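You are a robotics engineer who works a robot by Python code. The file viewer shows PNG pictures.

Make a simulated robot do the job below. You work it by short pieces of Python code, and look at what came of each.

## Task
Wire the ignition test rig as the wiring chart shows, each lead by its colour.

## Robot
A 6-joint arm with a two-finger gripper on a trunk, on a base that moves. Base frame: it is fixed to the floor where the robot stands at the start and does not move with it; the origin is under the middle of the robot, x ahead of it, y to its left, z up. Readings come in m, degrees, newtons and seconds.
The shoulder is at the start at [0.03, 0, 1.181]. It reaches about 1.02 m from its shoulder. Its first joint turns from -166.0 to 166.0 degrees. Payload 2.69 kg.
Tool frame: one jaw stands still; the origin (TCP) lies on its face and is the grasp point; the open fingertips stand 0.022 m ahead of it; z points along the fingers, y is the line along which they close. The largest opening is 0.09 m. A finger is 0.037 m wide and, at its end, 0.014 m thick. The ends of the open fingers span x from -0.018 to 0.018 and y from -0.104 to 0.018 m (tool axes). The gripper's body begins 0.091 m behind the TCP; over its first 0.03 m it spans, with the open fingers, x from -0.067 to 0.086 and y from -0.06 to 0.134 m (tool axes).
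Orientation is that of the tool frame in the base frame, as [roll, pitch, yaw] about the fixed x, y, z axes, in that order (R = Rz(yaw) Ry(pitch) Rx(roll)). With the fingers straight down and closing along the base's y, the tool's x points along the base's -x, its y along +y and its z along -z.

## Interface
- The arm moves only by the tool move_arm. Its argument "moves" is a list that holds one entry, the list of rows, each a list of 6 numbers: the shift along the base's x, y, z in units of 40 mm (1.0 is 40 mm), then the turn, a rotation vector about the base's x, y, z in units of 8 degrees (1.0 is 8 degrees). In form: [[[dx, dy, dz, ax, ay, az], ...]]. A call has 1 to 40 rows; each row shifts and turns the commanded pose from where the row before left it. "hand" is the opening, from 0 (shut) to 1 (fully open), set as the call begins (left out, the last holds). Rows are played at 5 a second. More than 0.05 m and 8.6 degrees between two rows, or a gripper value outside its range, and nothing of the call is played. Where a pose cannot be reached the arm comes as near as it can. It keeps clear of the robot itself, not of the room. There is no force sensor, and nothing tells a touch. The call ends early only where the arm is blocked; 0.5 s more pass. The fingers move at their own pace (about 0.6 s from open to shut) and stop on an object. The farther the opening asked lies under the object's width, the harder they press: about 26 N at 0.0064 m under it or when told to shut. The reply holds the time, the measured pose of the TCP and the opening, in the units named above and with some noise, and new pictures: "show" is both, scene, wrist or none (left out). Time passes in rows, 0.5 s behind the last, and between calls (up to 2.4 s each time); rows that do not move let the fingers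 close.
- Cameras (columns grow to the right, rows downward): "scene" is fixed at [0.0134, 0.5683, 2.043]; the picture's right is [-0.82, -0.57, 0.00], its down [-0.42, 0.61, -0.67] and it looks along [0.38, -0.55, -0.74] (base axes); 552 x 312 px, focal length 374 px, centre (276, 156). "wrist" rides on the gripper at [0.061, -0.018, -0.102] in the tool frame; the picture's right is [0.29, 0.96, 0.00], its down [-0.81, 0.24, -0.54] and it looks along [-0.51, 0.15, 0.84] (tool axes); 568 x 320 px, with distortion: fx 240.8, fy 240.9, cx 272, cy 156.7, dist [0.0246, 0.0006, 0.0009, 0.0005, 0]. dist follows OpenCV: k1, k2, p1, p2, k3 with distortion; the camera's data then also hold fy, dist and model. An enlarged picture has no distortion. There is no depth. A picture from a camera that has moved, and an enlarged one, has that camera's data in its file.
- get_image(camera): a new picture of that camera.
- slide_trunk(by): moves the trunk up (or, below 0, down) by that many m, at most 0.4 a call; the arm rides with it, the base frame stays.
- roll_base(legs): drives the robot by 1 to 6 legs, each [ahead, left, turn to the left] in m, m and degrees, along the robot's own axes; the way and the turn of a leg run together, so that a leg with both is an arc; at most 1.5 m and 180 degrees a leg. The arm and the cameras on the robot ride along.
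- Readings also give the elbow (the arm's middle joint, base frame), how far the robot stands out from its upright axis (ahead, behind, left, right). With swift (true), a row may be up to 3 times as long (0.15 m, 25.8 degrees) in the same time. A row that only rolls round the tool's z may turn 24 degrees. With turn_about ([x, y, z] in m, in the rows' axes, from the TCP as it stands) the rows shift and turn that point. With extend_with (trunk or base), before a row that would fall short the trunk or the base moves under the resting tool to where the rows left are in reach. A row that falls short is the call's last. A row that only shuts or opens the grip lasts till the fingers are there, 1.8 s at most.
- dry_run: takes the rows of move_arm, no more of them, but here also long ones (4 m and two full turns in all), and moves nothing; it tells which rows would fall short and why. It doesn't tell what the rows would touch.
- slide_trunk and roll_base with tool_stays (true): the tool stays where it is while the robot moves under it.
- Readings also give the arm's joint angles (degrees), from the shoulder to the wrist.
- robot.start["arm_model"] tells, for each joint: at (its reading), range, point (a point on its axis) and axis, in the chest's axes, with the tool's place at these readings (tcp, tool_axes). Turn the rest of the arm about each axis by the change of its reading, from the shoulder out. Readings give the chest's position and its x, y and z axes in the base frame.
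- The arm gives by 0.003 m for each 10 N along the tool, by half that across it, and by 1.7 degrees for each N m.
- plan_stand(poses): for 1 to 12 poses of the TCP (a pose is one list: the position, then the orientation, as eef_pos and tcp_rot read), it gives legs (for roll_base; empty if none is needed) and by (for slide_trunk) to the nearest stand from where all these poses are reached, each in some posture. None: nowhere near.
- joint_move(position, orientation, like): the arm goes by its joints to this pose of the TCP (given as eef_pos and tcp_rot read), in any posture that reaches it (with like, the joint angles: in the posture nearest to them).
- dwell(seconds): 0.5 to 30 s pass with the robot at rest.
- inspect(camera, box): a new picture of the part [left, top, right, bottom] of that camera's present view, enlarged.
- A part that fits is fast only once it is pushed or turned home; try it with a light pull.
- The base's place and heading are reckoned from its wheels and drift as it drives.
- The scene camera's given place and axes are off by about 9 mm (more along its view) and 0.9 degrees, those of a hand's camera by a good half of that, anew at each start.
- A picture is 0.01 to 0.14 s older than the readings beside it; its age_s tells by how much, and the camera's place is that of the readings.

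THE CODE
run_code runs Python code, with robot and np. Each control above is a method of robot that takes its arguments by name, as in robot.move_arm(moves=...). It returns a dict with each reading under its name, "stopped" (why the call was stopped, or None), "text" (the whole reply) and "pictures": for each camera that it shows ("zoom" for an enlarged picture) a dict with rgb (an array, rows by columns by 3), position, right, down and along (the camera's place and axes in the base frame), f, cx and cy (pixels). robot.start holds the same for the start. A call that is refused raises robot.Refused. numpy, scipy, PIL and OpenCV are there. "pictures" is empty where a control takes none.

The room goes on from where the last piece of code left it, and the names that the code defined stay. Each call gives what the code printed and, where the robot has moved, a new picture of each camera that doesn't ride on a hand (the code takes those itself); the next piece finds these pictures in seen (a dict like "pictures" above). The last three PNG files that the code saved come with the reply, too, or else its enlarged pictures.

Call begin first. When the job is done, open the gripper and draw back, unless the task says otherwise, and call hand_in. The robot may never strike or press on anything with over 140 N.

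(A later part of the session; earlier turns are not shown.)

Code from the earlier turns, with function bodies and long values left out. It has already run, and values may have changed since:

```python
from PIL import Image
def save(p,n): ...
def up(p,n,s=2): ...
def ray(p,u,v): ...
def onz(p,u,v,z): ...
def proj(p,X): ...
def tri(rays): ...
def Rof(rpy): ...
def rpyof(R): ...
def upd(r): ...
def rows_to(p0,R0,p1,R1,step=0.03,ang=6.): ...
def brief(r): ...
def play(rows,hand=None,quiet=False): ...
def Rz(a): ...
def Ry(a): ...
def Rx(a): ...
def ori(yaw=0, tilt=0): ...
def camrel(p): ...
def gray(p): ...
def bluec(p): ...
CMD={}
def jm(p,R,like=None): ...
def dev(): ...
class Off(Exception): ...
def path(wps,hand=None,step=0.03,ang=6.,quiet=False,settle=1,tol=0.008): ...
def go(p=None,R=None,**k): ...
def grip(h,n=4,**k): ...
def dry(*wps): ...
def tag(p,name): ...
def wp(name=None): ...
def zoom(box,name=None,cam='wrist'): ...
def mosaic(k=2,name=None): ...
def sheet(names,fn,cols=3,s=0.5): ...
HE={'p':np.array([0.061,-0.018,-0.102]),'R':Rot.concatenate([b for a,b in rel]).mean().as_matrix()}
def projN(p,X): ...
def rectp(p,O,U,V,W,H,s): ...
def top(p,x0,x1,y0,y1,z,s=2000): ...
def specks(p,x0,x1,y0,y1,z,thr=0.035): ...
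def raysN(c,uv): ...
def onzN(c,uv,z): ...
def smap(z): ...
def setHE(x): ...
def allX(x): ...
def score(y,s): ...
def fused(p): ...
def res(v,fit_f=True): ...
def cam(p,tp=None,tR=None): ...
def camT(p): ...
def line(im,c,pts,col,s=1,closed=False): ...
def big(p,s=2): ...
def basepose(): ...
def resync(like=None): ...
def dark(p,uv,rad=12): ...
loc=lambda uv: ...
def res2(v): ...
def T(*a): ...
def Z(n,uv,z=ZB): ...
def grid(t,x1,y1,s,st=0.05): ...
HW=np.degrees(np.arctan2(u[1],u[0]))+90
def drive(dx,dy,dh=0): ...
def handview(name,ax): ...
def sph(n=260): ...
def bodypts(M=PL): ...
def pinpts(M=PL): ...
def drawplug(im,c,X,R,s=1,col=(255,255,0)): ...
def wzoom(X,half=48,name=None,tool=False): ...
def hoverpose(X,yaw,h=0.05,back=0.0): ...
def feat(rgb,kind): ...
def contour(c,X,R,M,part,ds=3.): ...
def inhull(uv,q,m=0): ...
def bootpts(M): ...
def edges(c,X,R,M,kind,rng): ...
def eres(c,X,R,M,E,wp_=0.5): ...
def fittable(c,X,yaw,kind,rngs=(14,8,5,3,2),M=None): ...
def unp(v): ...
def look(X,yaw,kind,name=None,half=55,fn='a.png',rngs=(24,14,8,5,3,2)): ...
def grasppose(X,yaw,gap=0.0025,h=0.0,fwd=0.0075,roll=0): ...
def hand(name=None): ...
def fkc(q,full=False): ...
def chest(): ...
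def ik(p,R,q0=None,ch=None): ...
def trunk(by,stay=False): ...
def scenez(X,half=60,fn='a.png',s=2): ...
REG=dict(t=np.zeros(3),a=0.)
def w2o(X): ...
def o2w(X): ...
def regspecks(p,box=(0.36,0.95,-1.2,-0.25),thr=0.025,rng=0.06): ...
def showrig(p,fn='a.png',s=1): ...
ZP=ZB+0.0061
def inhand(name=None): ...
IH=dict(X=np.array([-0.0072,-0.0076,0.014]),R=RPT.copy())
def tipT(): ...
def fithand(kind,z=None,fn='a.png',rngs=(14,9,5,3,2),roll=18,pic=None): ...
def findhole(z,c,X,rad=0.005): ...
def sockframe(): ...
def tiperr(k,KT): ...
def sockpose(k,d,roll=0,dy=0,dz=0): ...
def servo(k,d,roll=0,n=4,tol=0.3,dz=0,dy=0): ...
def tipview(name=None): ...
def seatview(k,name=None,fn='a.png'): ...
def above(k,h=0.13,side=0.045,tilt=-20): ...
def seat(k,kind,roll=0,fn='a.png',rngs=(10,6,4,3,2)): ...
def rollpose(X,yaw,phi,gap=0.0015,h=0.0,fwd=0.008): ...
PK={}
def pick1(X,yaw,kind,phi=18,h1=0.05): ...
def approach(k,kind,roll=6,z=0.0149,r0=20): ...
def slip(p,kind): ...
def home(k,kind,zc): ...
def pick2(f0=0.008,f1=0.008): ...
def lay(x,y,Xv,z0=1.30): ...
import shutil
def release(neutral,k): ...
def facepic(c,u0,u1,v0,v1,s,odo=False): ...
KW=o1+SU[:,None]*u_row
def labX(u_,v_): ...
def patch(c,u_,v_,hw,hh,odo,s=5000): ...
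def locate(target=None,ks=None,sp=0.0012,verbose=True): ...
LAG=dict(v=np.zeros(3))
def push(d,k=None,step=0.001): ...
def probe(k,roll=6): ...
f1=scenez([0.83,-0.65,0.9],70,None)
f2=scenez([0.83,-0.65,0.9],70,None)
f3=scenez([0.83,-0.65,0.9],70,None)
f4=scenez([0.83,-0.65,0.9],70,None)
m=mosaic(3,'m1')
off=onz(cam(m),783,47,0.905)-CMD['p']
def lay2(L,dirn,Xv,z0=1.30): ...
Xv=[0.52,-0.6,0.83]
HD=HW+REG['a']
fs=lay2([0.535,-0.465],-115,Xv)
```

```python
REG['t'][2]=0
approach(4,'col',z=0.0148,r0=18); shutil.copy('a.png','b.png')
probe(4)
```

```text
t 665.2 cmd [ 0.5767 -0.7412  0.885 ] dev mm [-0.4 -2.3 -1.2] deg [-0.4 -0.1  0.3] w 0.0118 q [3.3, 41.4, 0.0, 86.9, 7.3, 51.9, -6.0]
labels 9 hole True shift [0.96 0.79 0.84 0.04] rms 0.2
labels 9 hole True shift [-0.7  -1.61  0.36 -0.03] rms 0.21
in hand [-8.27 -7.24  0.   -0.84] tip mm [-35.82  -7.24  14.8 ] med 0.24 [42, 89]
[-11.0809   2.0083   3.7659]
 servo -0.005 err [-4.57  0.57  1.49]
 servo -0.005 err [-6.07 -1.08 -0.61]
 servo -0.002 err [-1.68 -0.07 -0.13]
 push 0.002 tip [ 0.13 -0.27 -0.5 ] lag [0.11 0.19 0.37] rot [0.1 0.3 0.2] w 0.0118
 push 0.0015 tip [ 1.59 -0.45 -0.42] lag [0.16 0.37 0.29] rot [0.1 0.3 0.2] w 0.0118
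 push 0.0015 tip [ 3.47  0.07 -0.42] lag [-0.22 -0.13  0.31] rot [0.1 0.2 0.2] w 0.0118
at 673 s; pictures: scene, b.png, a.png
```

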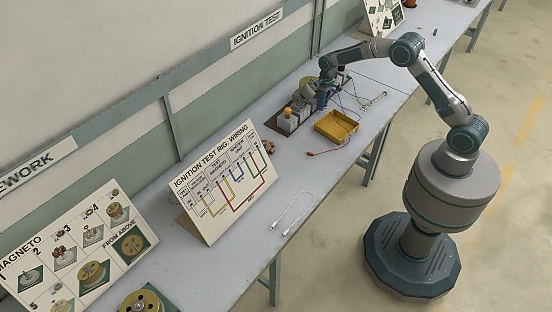

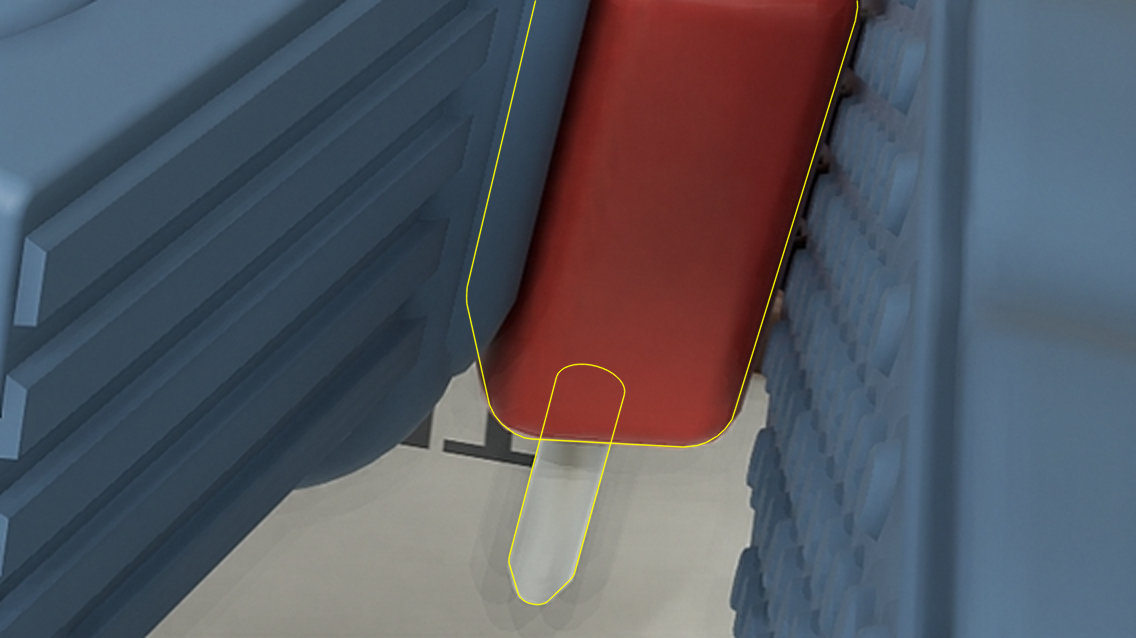

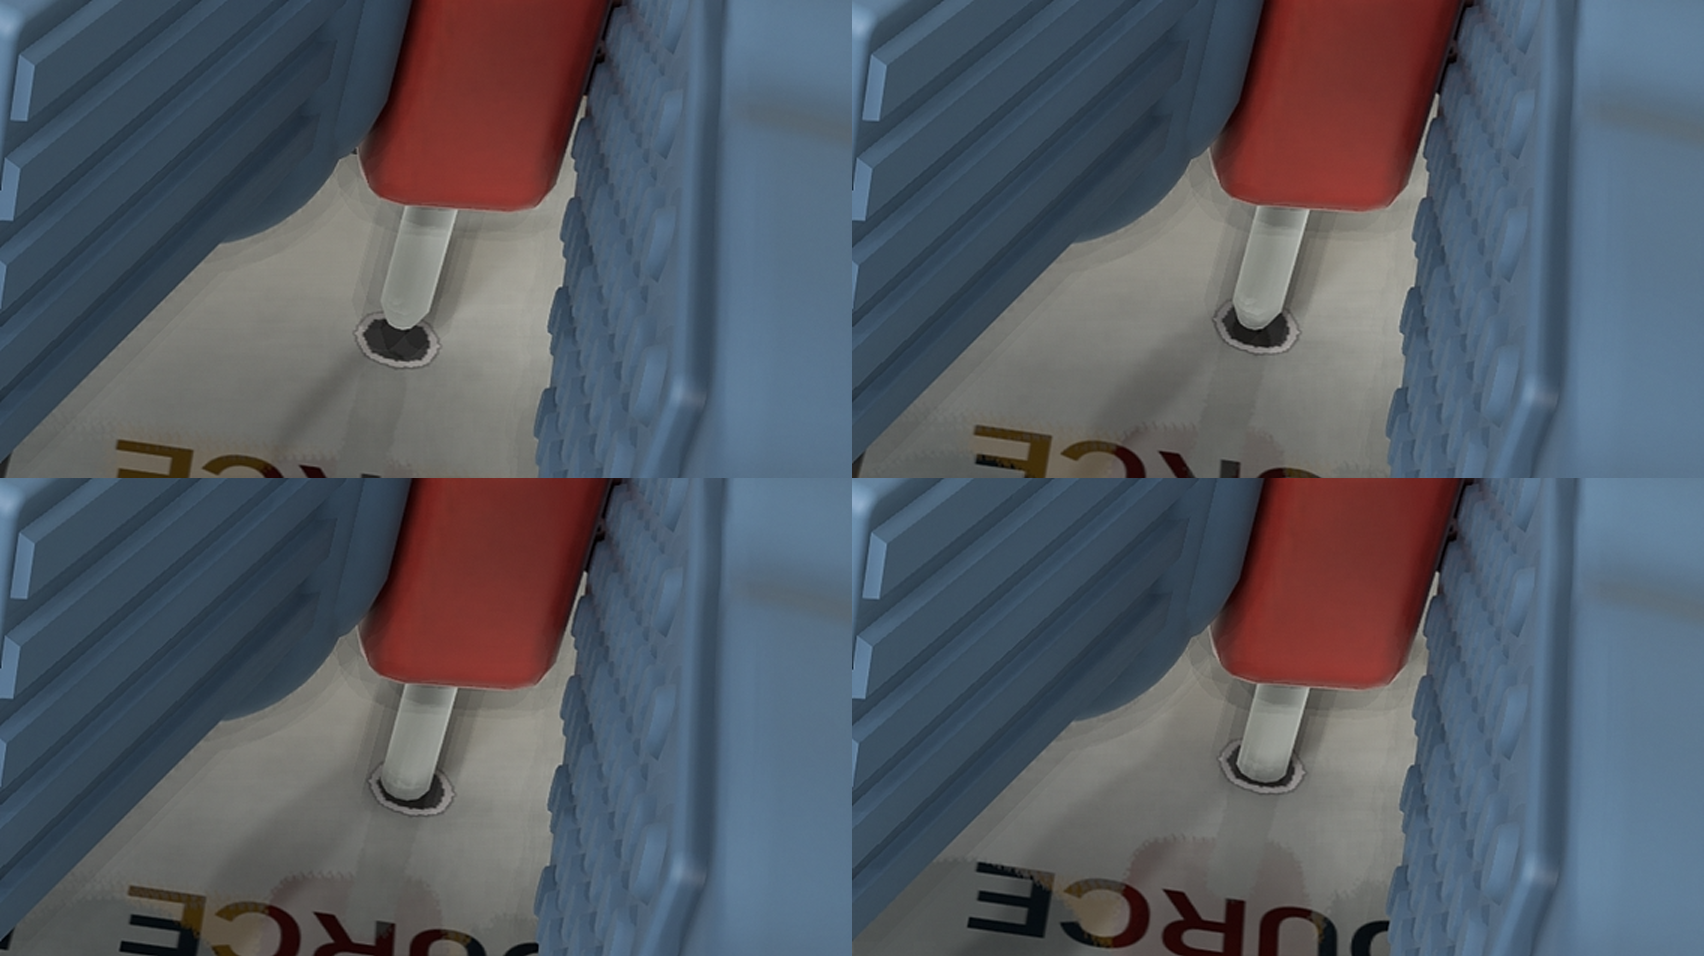

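```python
def home(k,kind,zc):
    t=tipT(); s=(zc-HE['p'][2])/(t[2]-HE['p'][2]); IH['X']=IH['X']+(HE['p']+(t-HE['p'])*s-t)
    PK['slip']=0.; s0=slip(tipview('v0'),kind); log=[]
    for i in range(12):
        e=push(0.002 if (not log or log[-1][0]<12) else 0.0012,k,); sl=slip(tipview('v1' if i<3 else 'v2'),kind)-s0; lag=LAG['v'][0]
        log.append((e[0]-sl,sl,lag)); print('   depth %.2f slip %.2f lag %.2f'%log[-1])
        if sl>0.6 or lag>6 or (lag>5 and e[0]>13.5): break
    push(-lag/1e3,k,step=0.002); push(-0.0022,k); sl=slip(tipview('v3'),kind)-s0; print('slip after pull',round(sl,2))
    sheet(['v0','v1','v2','v3'],'a.png',2,1.5)
home(4,'col',0.0144)
```

```text
push 0.002 tip [ 4.65  0.06 -0.07] lag [ 0.29 -0.2   0.29] rot [0.1 0.4 0.2] w 0.0118
   depth 4.64 slip 0.01 lag 0.29
 push 0.002 tip [ 6.78  0.03 -0.05] lag [ 0.1  -0.15  0.3 ] rot [0.1 0.3 0.2] w 0.0118
   depth 6.77 slip 0.01 lag 0.10
 push 0.002 tip [ 7.82  0.08 -0.1 ] lag [ 1.06 -0.25  0.36] rot [0.1 0.3 0.1] w 0.0118
   depth 7.81 slip 0.01 lag 1.06
 push 0.002 tip [8.6  0.01 0.13] lag [ 2.24 -0.25  0.11] rot [ 0.   0.4 -0.1] w 0.0118
   depth 8.59 slip 0.00 lag 2.24
 push 0.002 tip [9.5  0.01 0.07] lag [ 3.36 -0.25  0.15] rot [ 0.   0.4 -0.1] w 0.0118
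   depth 9.50 slip 0.00 lag 3.36
 push 0.002 tip [12.82  0.04 -0.06] lag [ 2.05 -0.3   0.28] rot [ 0.   0.4 -0.1] w 0.0118
   depth 12.87 slip -0.05 lag 2.05
 push 0.0012 tip [12.95  0.06 -0.09] lag [ 3.13 -0.33  0.31] rot [ 0.   0.4 -0.1] w 0.0118
   depth 12.99 slip -0.05 lag 3.13
 push 0.0012 tip [14.1   0.05 -0.13] lag [ 3.17 -0.31  0.34] rot [ 0.   0.4 -0.1] w 0.0118
   depth 14.14 slip -0.03 lag 3.17
 push 0.0012 tip [14.1   0.08 -0.09] lag [ 4.38 -0.3   0.27] rot [ 0.   0.5 -0. ] w 0.0118
   depth 14.13 slip -0.03 lag 4.38
 push 0.0012 tip [14.12  0.06 -0.14] lag [ 5.52 -0.32  0.19] rot [ 0.   0.8 -0. ] w 0.0118
   depth 14.12 slip -0.00 lag 5.52
 push -0.0055 tip [14.19  0.07 -0.2 ] lag [-0.01 -0.31  0.5 ] rot [ 0.1  0.2 -0.1] w 0.0118
 push -0.0022 tip [14.2   0.09 -0.14] lag [-2.1  -0.3   0.61] rot [-0.  -0.1  0.1] w 0.0118
slip after pull -0.03
at 684 s; pictures: scene, a.png
```

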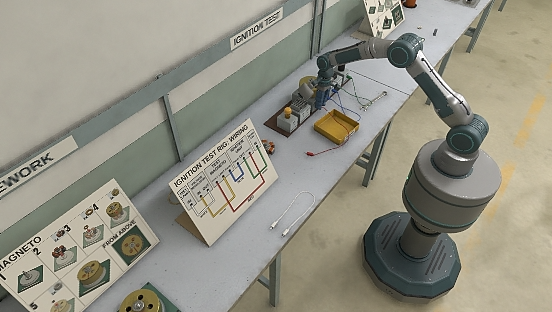

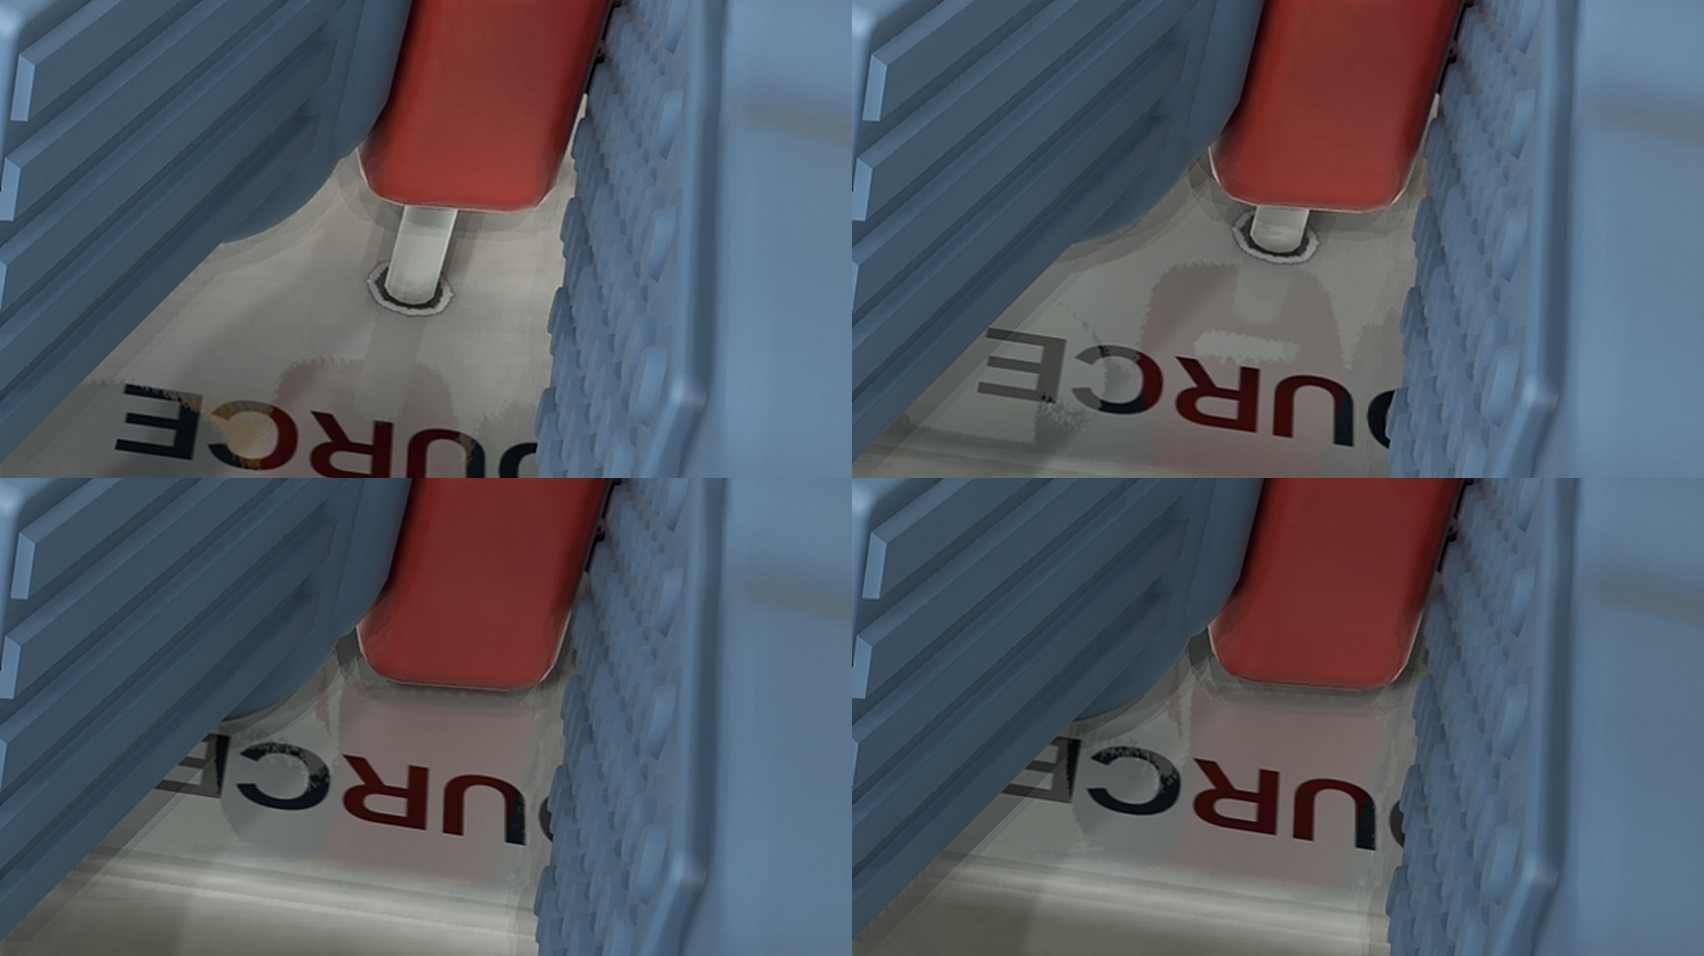

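```python
release(0.002,4)
def check(k,kind,roll,fn='a.png'):
    X=w2o(KW[k-1]); go([X[0]-0.072,X[1]+0.045,0.985],ori(HD,-8),hand=0.8,settle=3,quiet=True); locate(None,sp=0.003); return seat(k,kind,roll,fn)
check(4,'col',-11)
go([0.50,-0.46,0.97],ori(0,-15),settle=3)
m=mosaic(2,'m3'); save(m,'b.png')
Image.fromarray(grid(top(cam(m),0.38,0.62,-0.66,-0.38,ZP,3000),0.62,-0.38,3000,0.02)).save('c.png')
```

```text
t 691.2 cmd [ 0.6025 -0.7412  0.9302] dev mm [-0.9  0.7 -2.8] deg [-0.1  0.2 -0. ] w 0.0168 q [3.0, 41.7, 0.0, 78.6, 6.9, 59.9, -4.5]
labels 12 hole False shift [ 0.38 -2.54  1.1  -0.07] rms 0.25
socket 4 gap mm -0.11 roll -12.2 side 0.08 med 0.25
t 695.0 cmd [ 0.5  -0.46  0.97] dev mm [-2.8  4.3 -2.8] deg [-0.2  0.2  0.2] w 0.0721 q [-24.5, 42.3, 0.0, 72.2, 6.1, 79.4, 22.4]
at 695 s; pictures: scene, a.png, b.png, c.png
```

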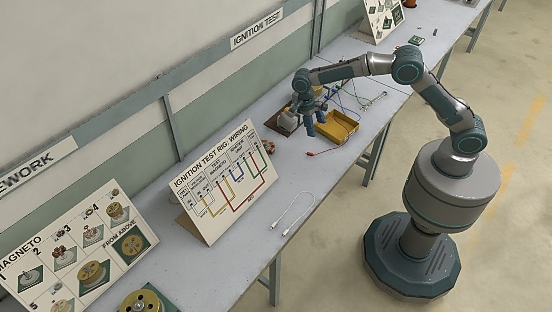

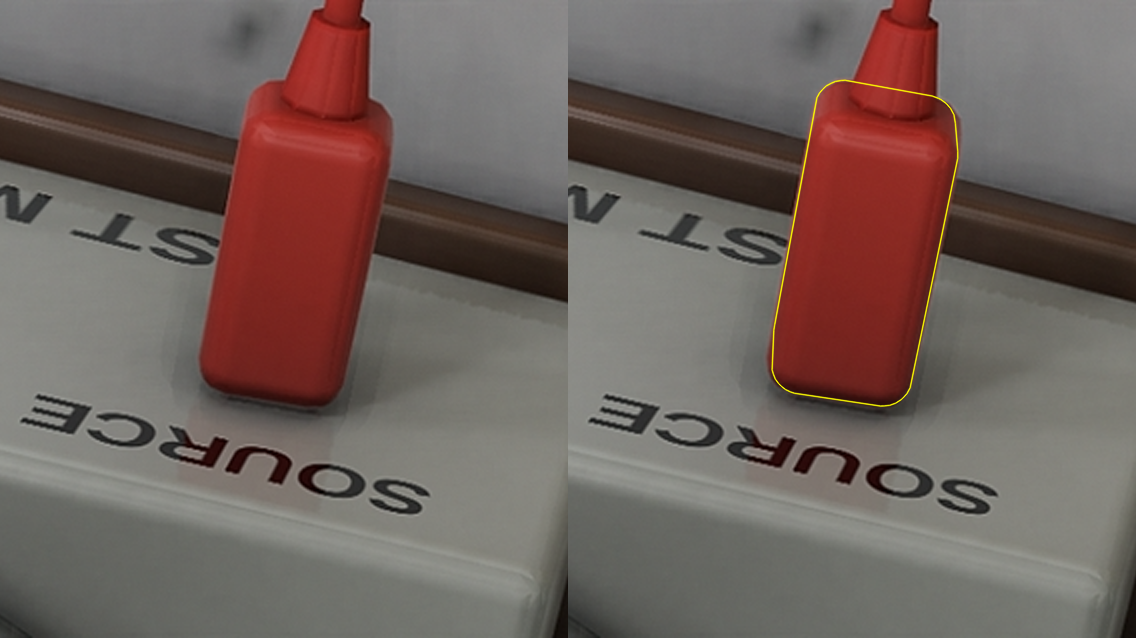

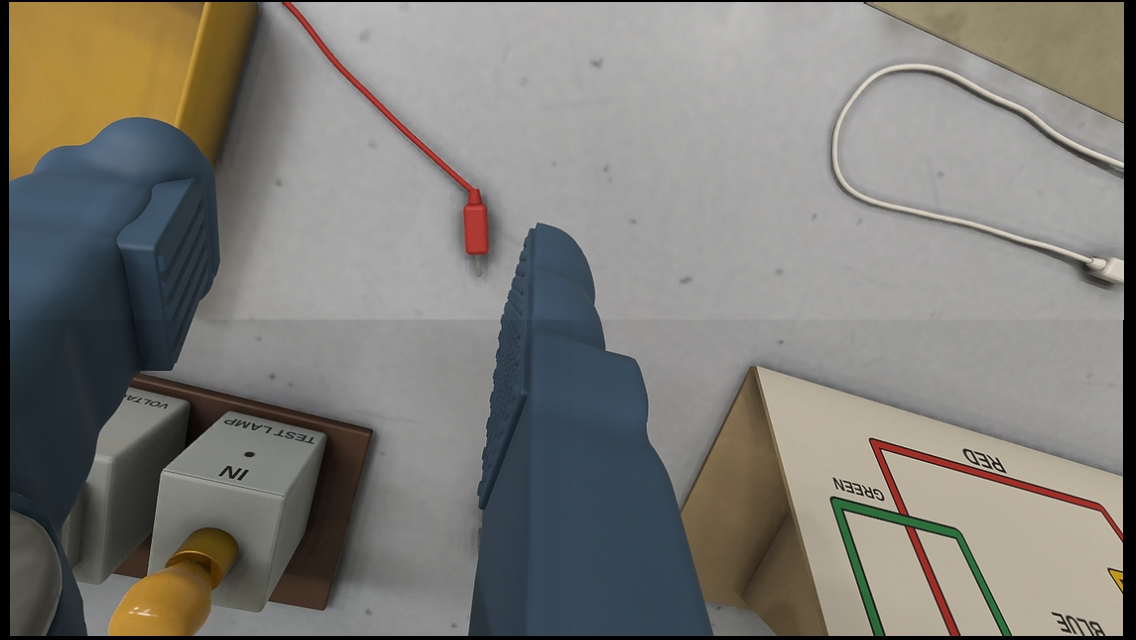

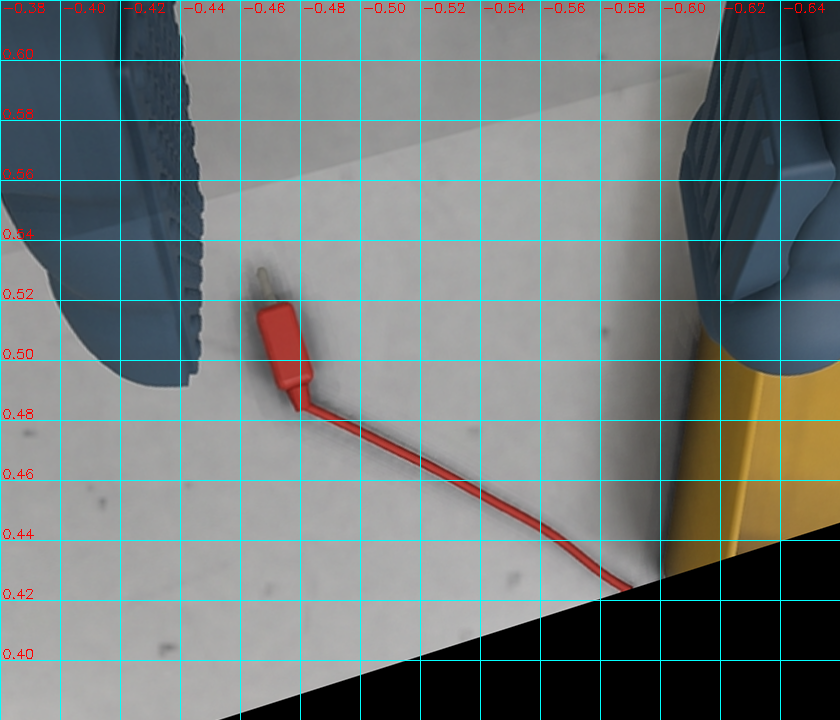

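```python
pick1([0.504,-0.475],17,'col',phi=16)
pick2(0.006,0.008)
```

```text
t 696.9 cmd [ 0.4953 -0.4738  0.8711] dev mm [-1.1  3.1 -2.6] deg [-0.3  0.2 -0.2] w 0.0447 q [-19.5, 39.9, 0.0, 94.0, 21.7, 47.6, -12.4]
plug [ 0.5052 -0.4735  0.8061] 16.9 med 0.48 114 in tool mm [ -9.7 -21.6  60.2]
t 698.4 cmd [ 0.497  -0.4738  0.8411] dev mm [-2.2  0.6 -2. ] deg [-0.1  0.1  0.2] w 0.0318 q [-19.3, 42.6, 0.0, 94.2, 22.9, 44.8, -14.6]
plug [ 0.5047 -0.4736  0.8061] 17.0 med 0.49 180 in tool mm [ -8.  -11.9  32.3]
t 700.6 cmd [ 0.4984 -0.4712  0.8261] dev mm [-1.   1.9 -3.4] deg [-0.2  0.1  0.3] w 0.0195 q [-19.5, 44.5, 0.0, 93.7, 23.3, 43.5, -15.1]
plug [ 0.5059 -0.4723  0.8061] 16.6 med 0.29 154 in tool mm [-6.9 -9.2 16.7]
t 702.2 cmd [ 0.4976 -0.4724  0.8211] dev mm [-0.   1.  -0.2] deg [-0.3 -0.2  0.5] w 0.0186 q [-19.5, 44.5, 0.0, 93.9, 23.1, 43.1, -15.1]
t 704.4 cmd [ 0.4976 -0.4724  0.8211] dev mm [-1.   1.5  0.3] deg [-0.2 -0.1 -0.1] w 0.0116 q [-19.4, 44.5, 0.0, 94.1, 23.5, 42.9, -15.0]
t 705.5 cmd [ 0.4976 -0.4724  0.8361] dev mm [-2.1  2.7 -1.3] deg [-0.2  0.  -0.1] w 0.0116 q [-19.5, 43.1, 0.0, 94.4, 23.1, 44.0, -14.3]
at 706 s; pictures: scene, b.png, a.png
```

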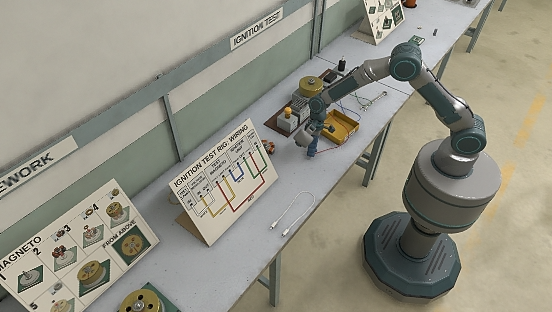

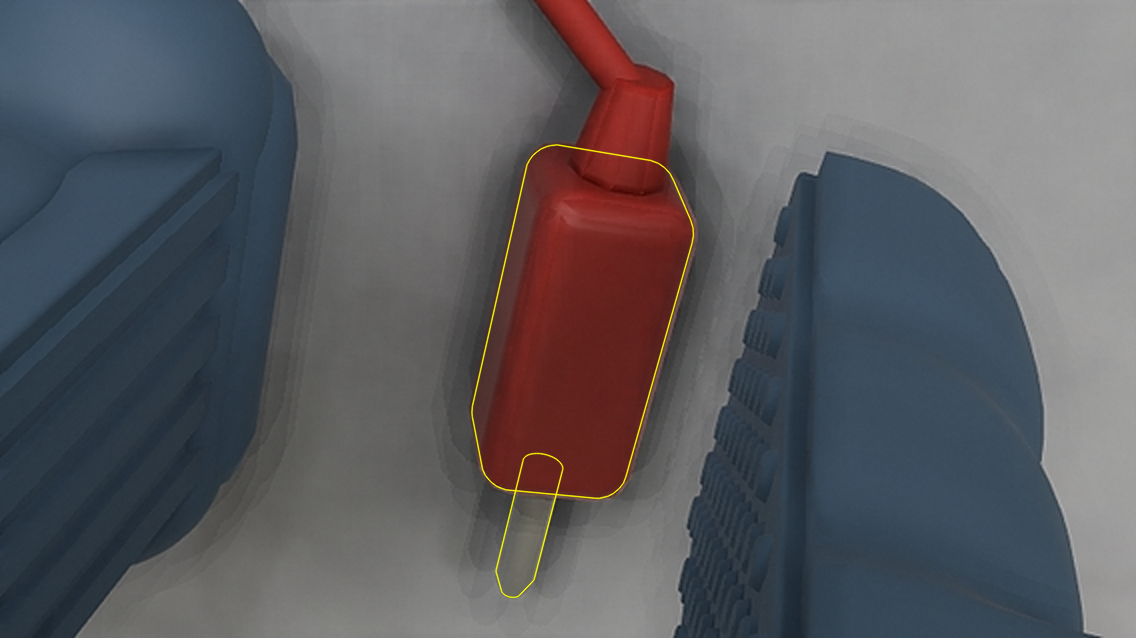

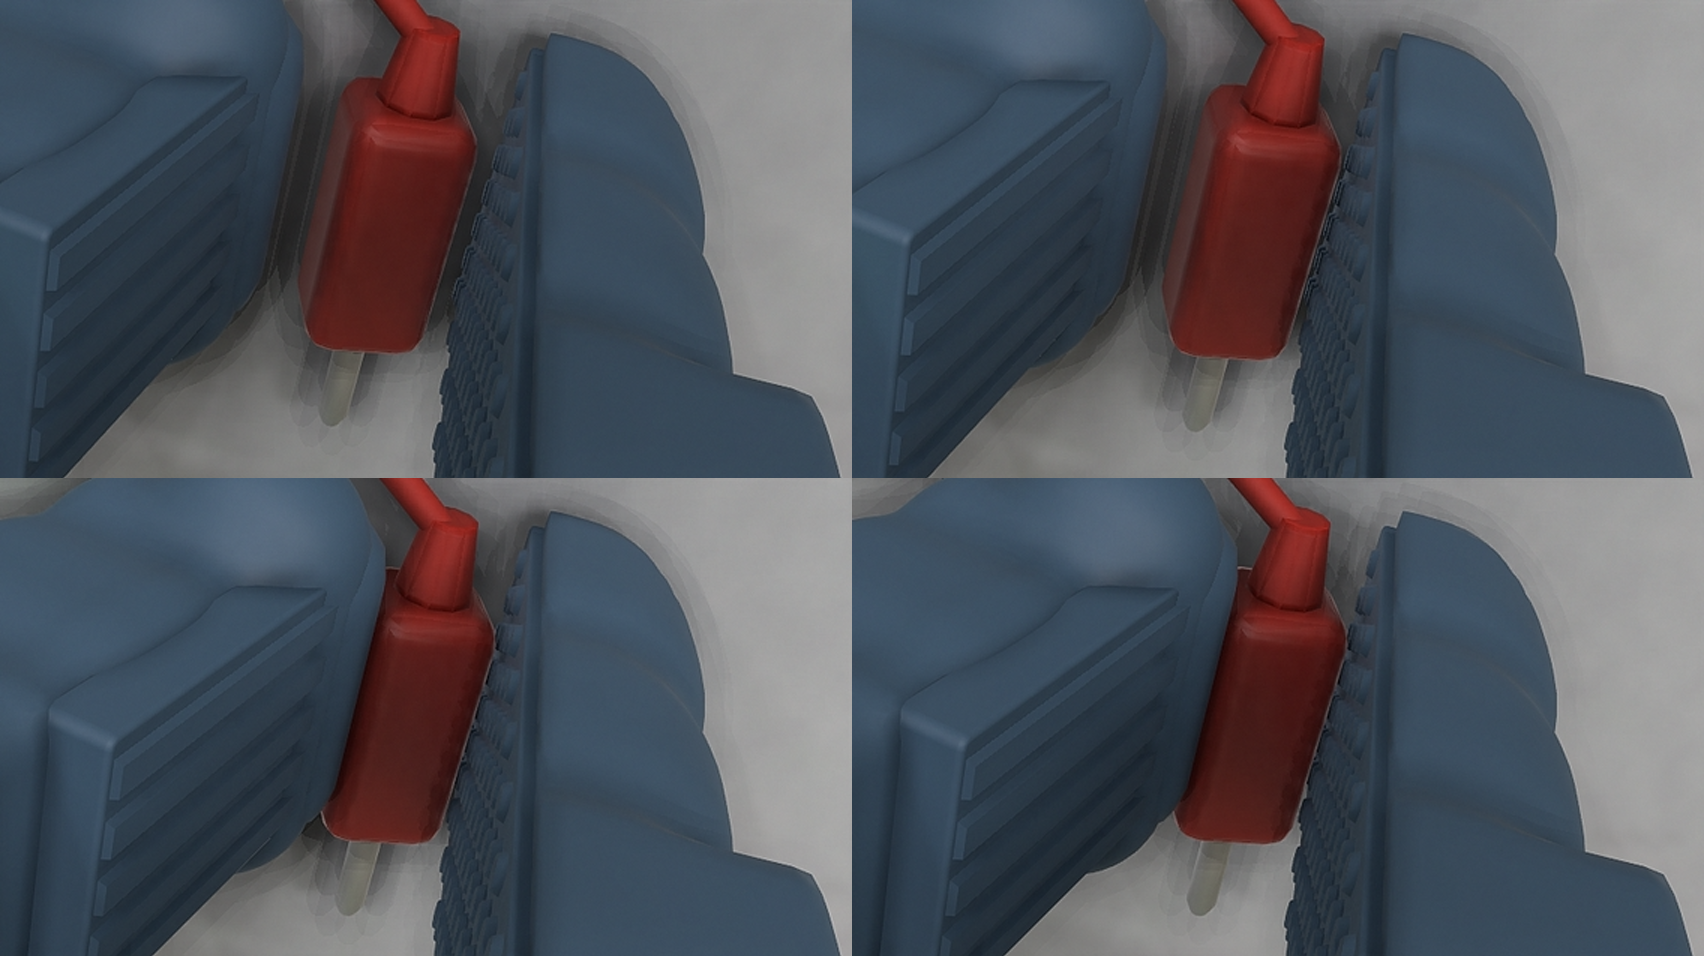

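```python
Xv=[0.5,-0.8,0.88]; fs=[]
go([0.48,-0.52,0.95],step=0.012)
go([0.46,-0.64,1.10],ori(HD,0),step=0.012,ang=3); fs.append(scenez(Xv,60,None)['rgb'])
go([0.46,-0.86,1.12],step=0.012); fs.append(scenez(Xv,60,None)['rgb'])
go([0.50,-0.97,1.02],step=0.012); fs.append(scenez(Xv,60,None)['rgb'])
go([0.555,-0.975,0.92],step=0.010); fs.append(scenez(Xv,60,None)['rgb'])
sheet(fs,'a.png',2,1.5); up(wp(),'b.png')
```

```text
t 708.1 cmd [ 0.48 -0.52  0.95] dev mm [-0.8  2.4 -0.9] deg [-0.2 -0.1 -0.1] w 0.0116 q [-15.5, 30.1, 0.0, 97.5, 19.6, 54.3, -13.1]
t 712.0 cmd [ 0.46 -0.64  1.1 ] dev mm [-0.8  0.6 -3.6] deg [ 0.   0.3 -0. ] w 0.0116 q [-10.1, 15.0, 0.0, 94.9, 0.1, 70.3, 12.2]
t 717.3 cmd [ 0.46 -0.86  1.12] dev mm [-1.6  0.9 -0.8] deg [-0.3  0.1 -0. ] w 0.0116 q [14.3, 15.4, 0.0, 91.0, -0.2, 73.5, -12.1]
t 720.4 cmd [ 0.5  -0.97  1.02] dev mm [-2.1 -1.5 -3.4] deg [-0.3  0.1 -0. ] w 0.0116 q [23.8, 29.5, 0.0, 85.4, -0.2, 64.9, -21.7]
t 723.4 cmd [ 0.555 -0.975  0.92 ] dev mm [-0.8 -0.6 -2.1] deg [-0.2  0.1 -0. ] w 0.0116 q [22.1, 42.4, 0.0, 78.7, -0.2, 58.7, -20.0]
at 723 s; pictures: scene, a.png, b.png
```

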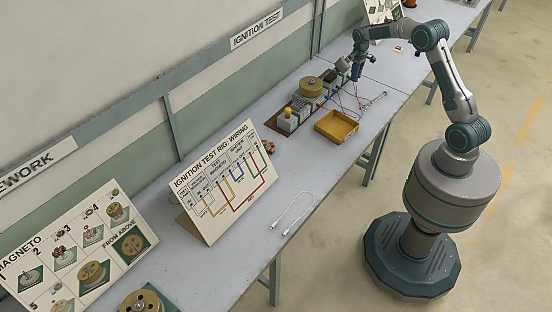

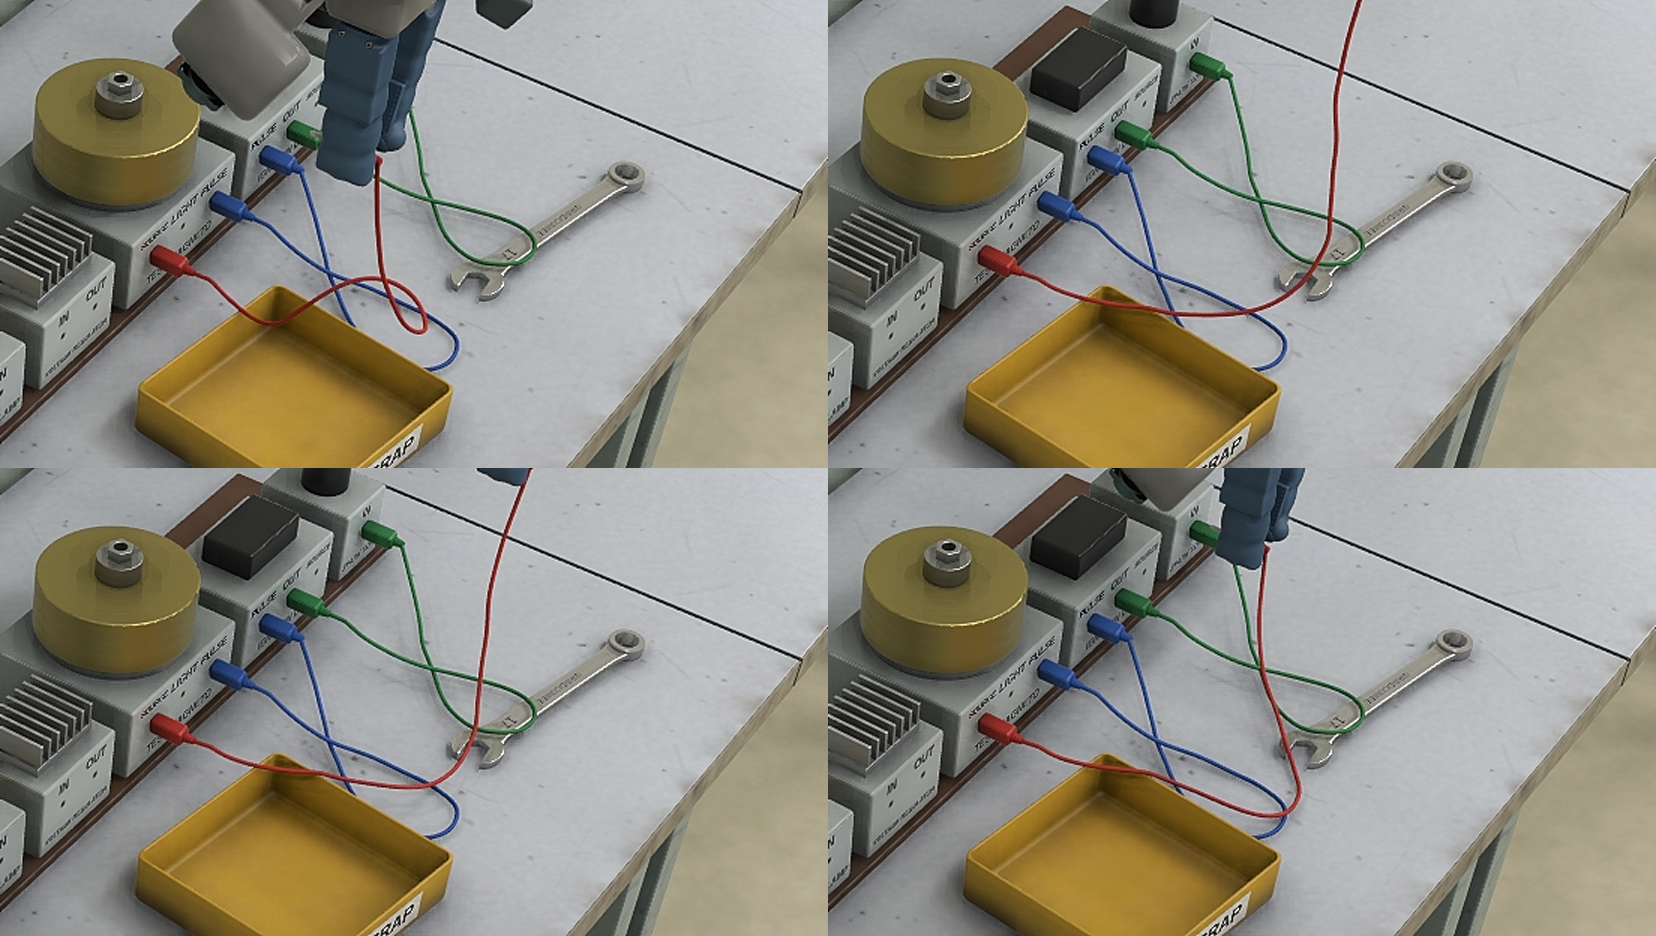

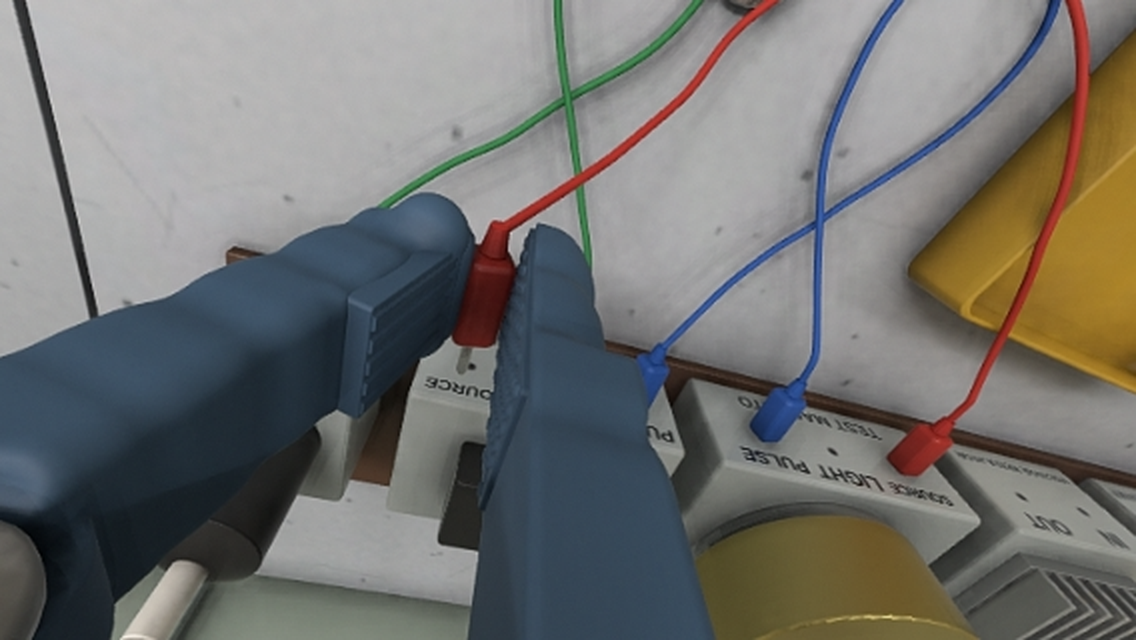

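```python
approach(9,'col',z=0.0145,r0=17); shutil.copy('a.png','b.png')
probe(9)
```

```text
t 724.8 cmd [ 0.5692 -0.9735  0.886 ] dev mm [-0.6  0.4 -1.3] deg [-0.2 -0.1 -0.2] w 0.0116 q [23.6, 47.6, 0.0, 74.7, 6.3, 59.7, -24.8]
labels 12 hole True shift [-0.18  1.44  0.57 -0.07] rms 0.81
labels 11 hole True shift [-0.15  0.03  0.   -0.04] rms 0.84
in hand [-6.46 -7.21  0.06 -1.  ] tip mm [-34.01  -7.24  14.5 ] med 0.19 [33, 80]
[-13.2302   0.2746   4.1057]
 servo -0.005 err [-4.63  0.86  0.91]
 servo -0.005 err [-4.41  0.1  -0.32]
 servo -0.002 err [-2.73 -1.13  0.45]
 servo -0.002 err [-1.6  -0.62 -0.14]
 servo -0.002 err [-2.13  0.32  0.28]
 push 0.002 tip [-0.11  1.44  0.47] lag [ 0.19 -1.13 -0.19] rot [-0.2  0.  -0.2] w 0.0116
 push 0.0015 tip [ 1.38  1.86 -0.27] lag [ 0.2  -1.56  0.54] rot [-0.2  0.  -0.2] w 0.0116
 push 0.0015 tip [1.67 1.54 0.23] lag [ 1.32 -1.24  0.05] rot [-0.2  0.  -0.2] w 0.0116
at 734 s; pictures: scene, b.png, a.png
```

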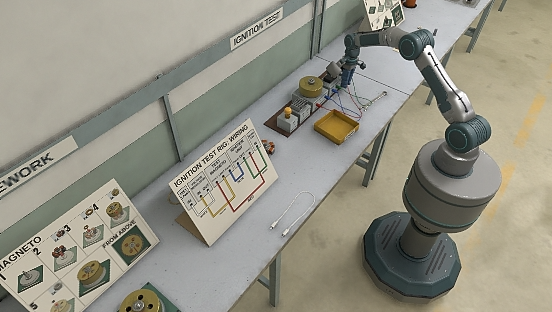

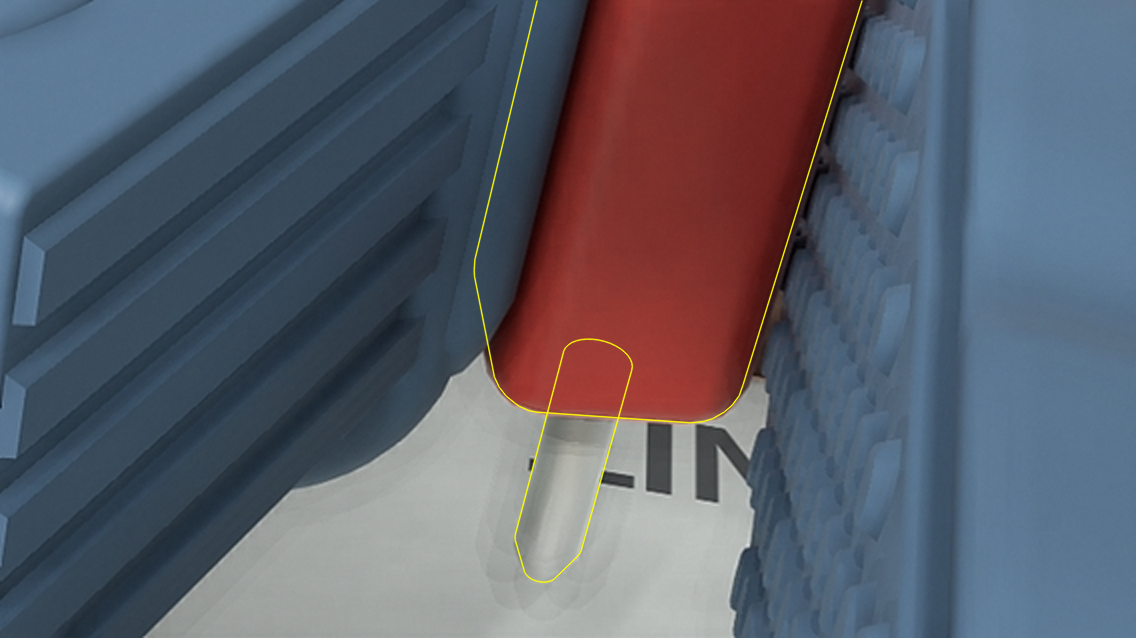

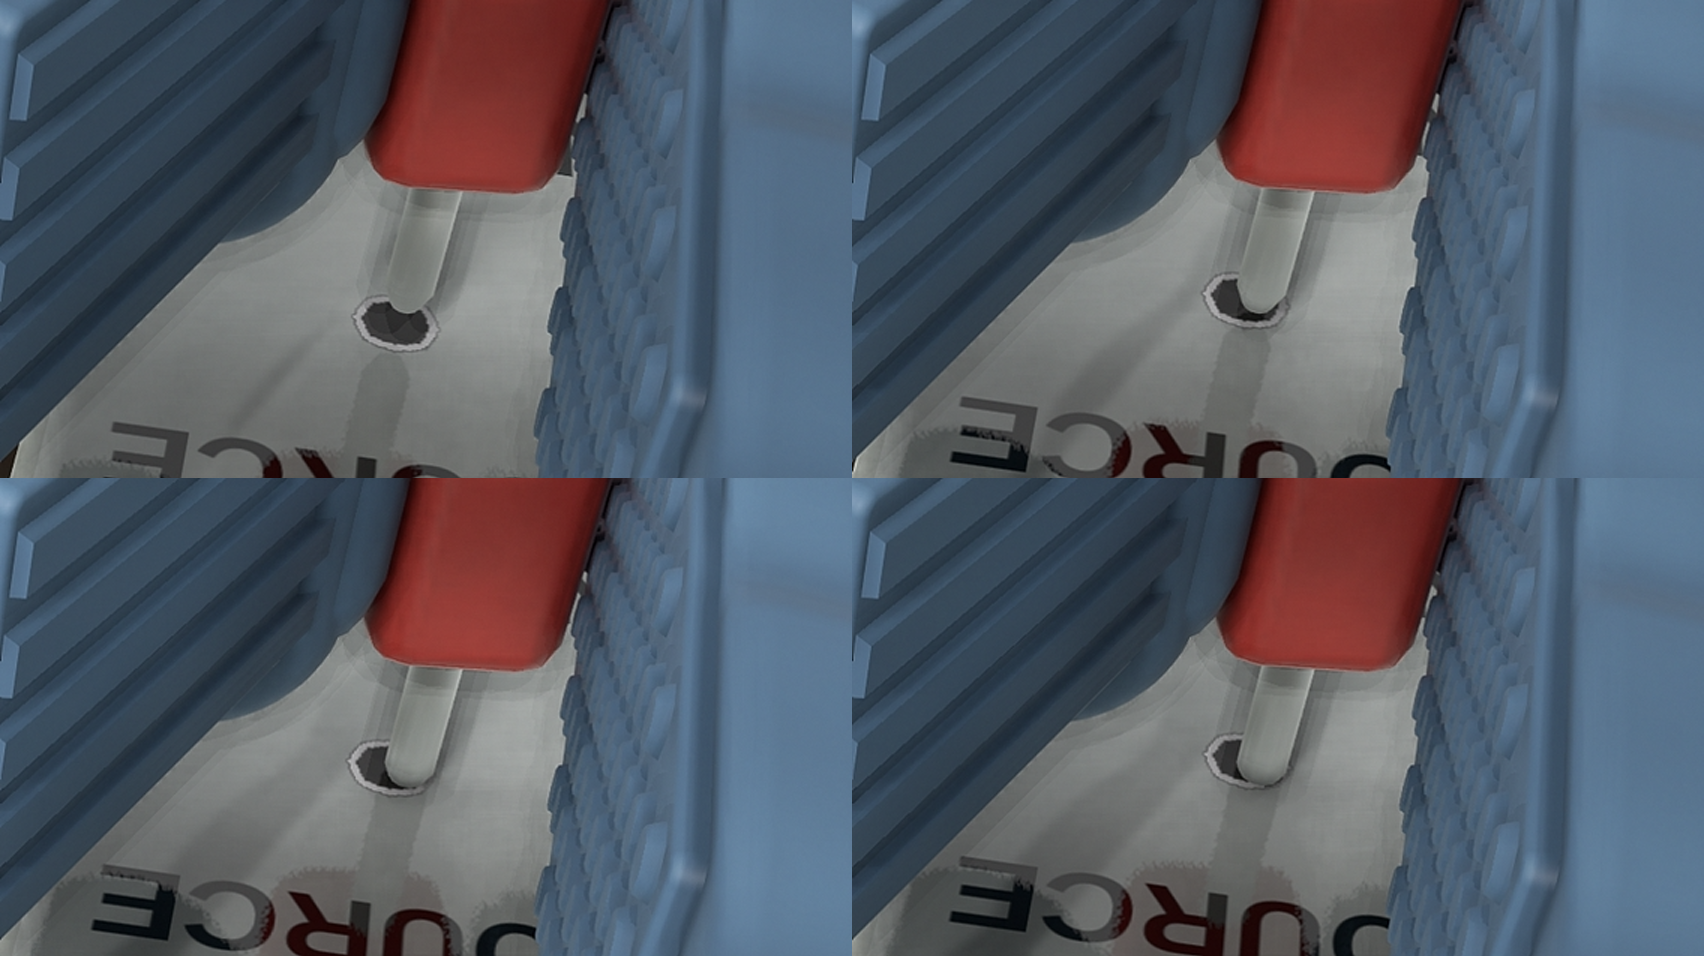

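```python
import inspect as _i
tipview('a.png')
```

```text
at 734 s; pictures: 2026_zoom.png
```

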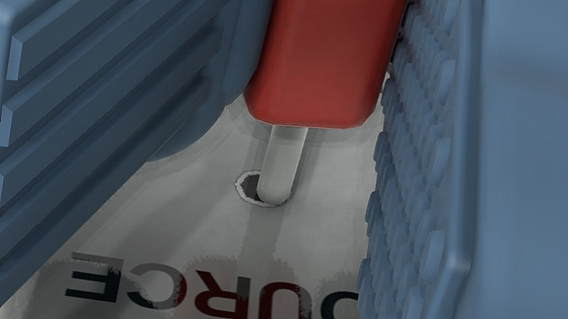

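```python
e=push(-0.003,9); tipview('a.png'); 
z=tipview('v0'); sheet(['v0'],'a.png',1,2)
```

```text
 push -0.003 tip [-0.55  1.27  0.28] lag [ 0.64 -0.96  0.03] rot [-0.2 -0.1 -0.2] w 0.0116
at 735 s; pictures: scene, a.png
```

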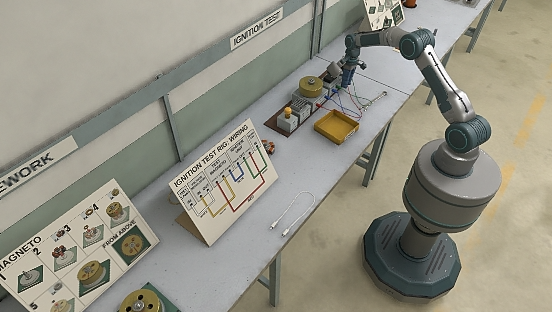

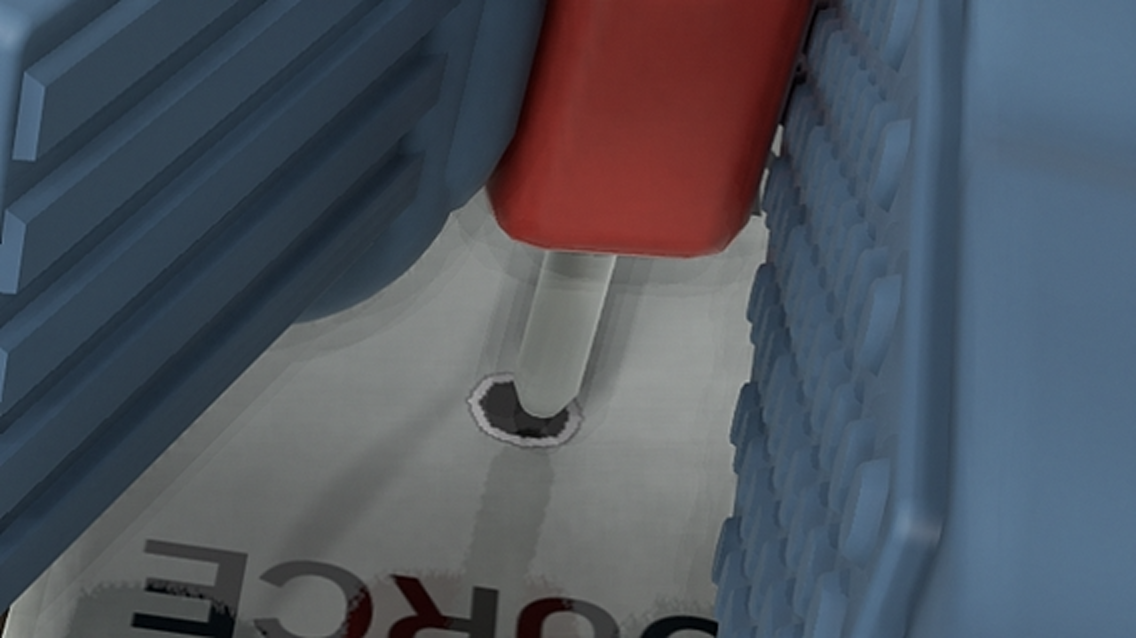

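```python
go(CMD['p']+sockframe()@np.array([-0.0005,-0.0013,0]),step=0.001,settle=3,quiet=True)
e=push(0.0,9); tipview('v0'); sheet(['v0'],'a.png',1,2)
```

```text
push 0.0 tip [-2.37 -1.    0.81] lag [ 1.75  0.   -0.53] rot [-0.2  0.  -0.2] w 0.0116
at 737 s; pictures: scene, a.png
```

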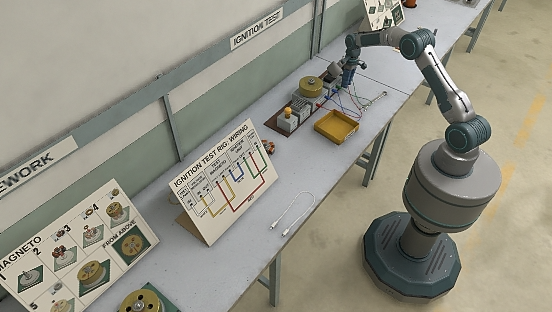

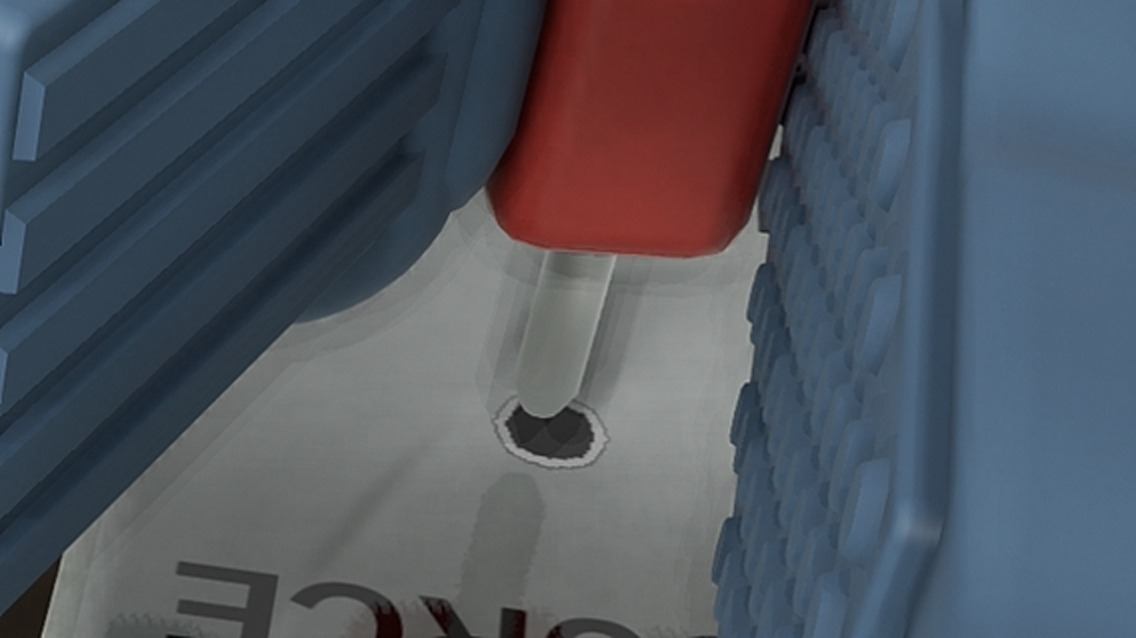

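```python
go(CMD['p']+sockframe()@np.array([0.001,0.0002,-0.0004]),step=0.001,settle=2,quiet=True)
e=push(0.0007,9); tipview('v0')
if np.hypot(e[1],e[2])<0.9:
    e=push(0.0015,9); tipview('v1'); sheet(['v0','v1'],'a.png',2,1.5)
else: sheet(['v0'],'a.png',1,2)
```

```text
push 0.0007 tip [ 0.8  -0.26  0.06] lag [ 0.44 -0.54 -0.18] rot [-0.2  0.  -0.2] w 0.0116
 push 0.0015 tip [ 1.82 -0.39 -0.4 ] lag [ 0.79 -0.31  0.22] rot [-0.1  0.1  0. ] w 0.0116
at 740 s; pictures: scene, a.png
```

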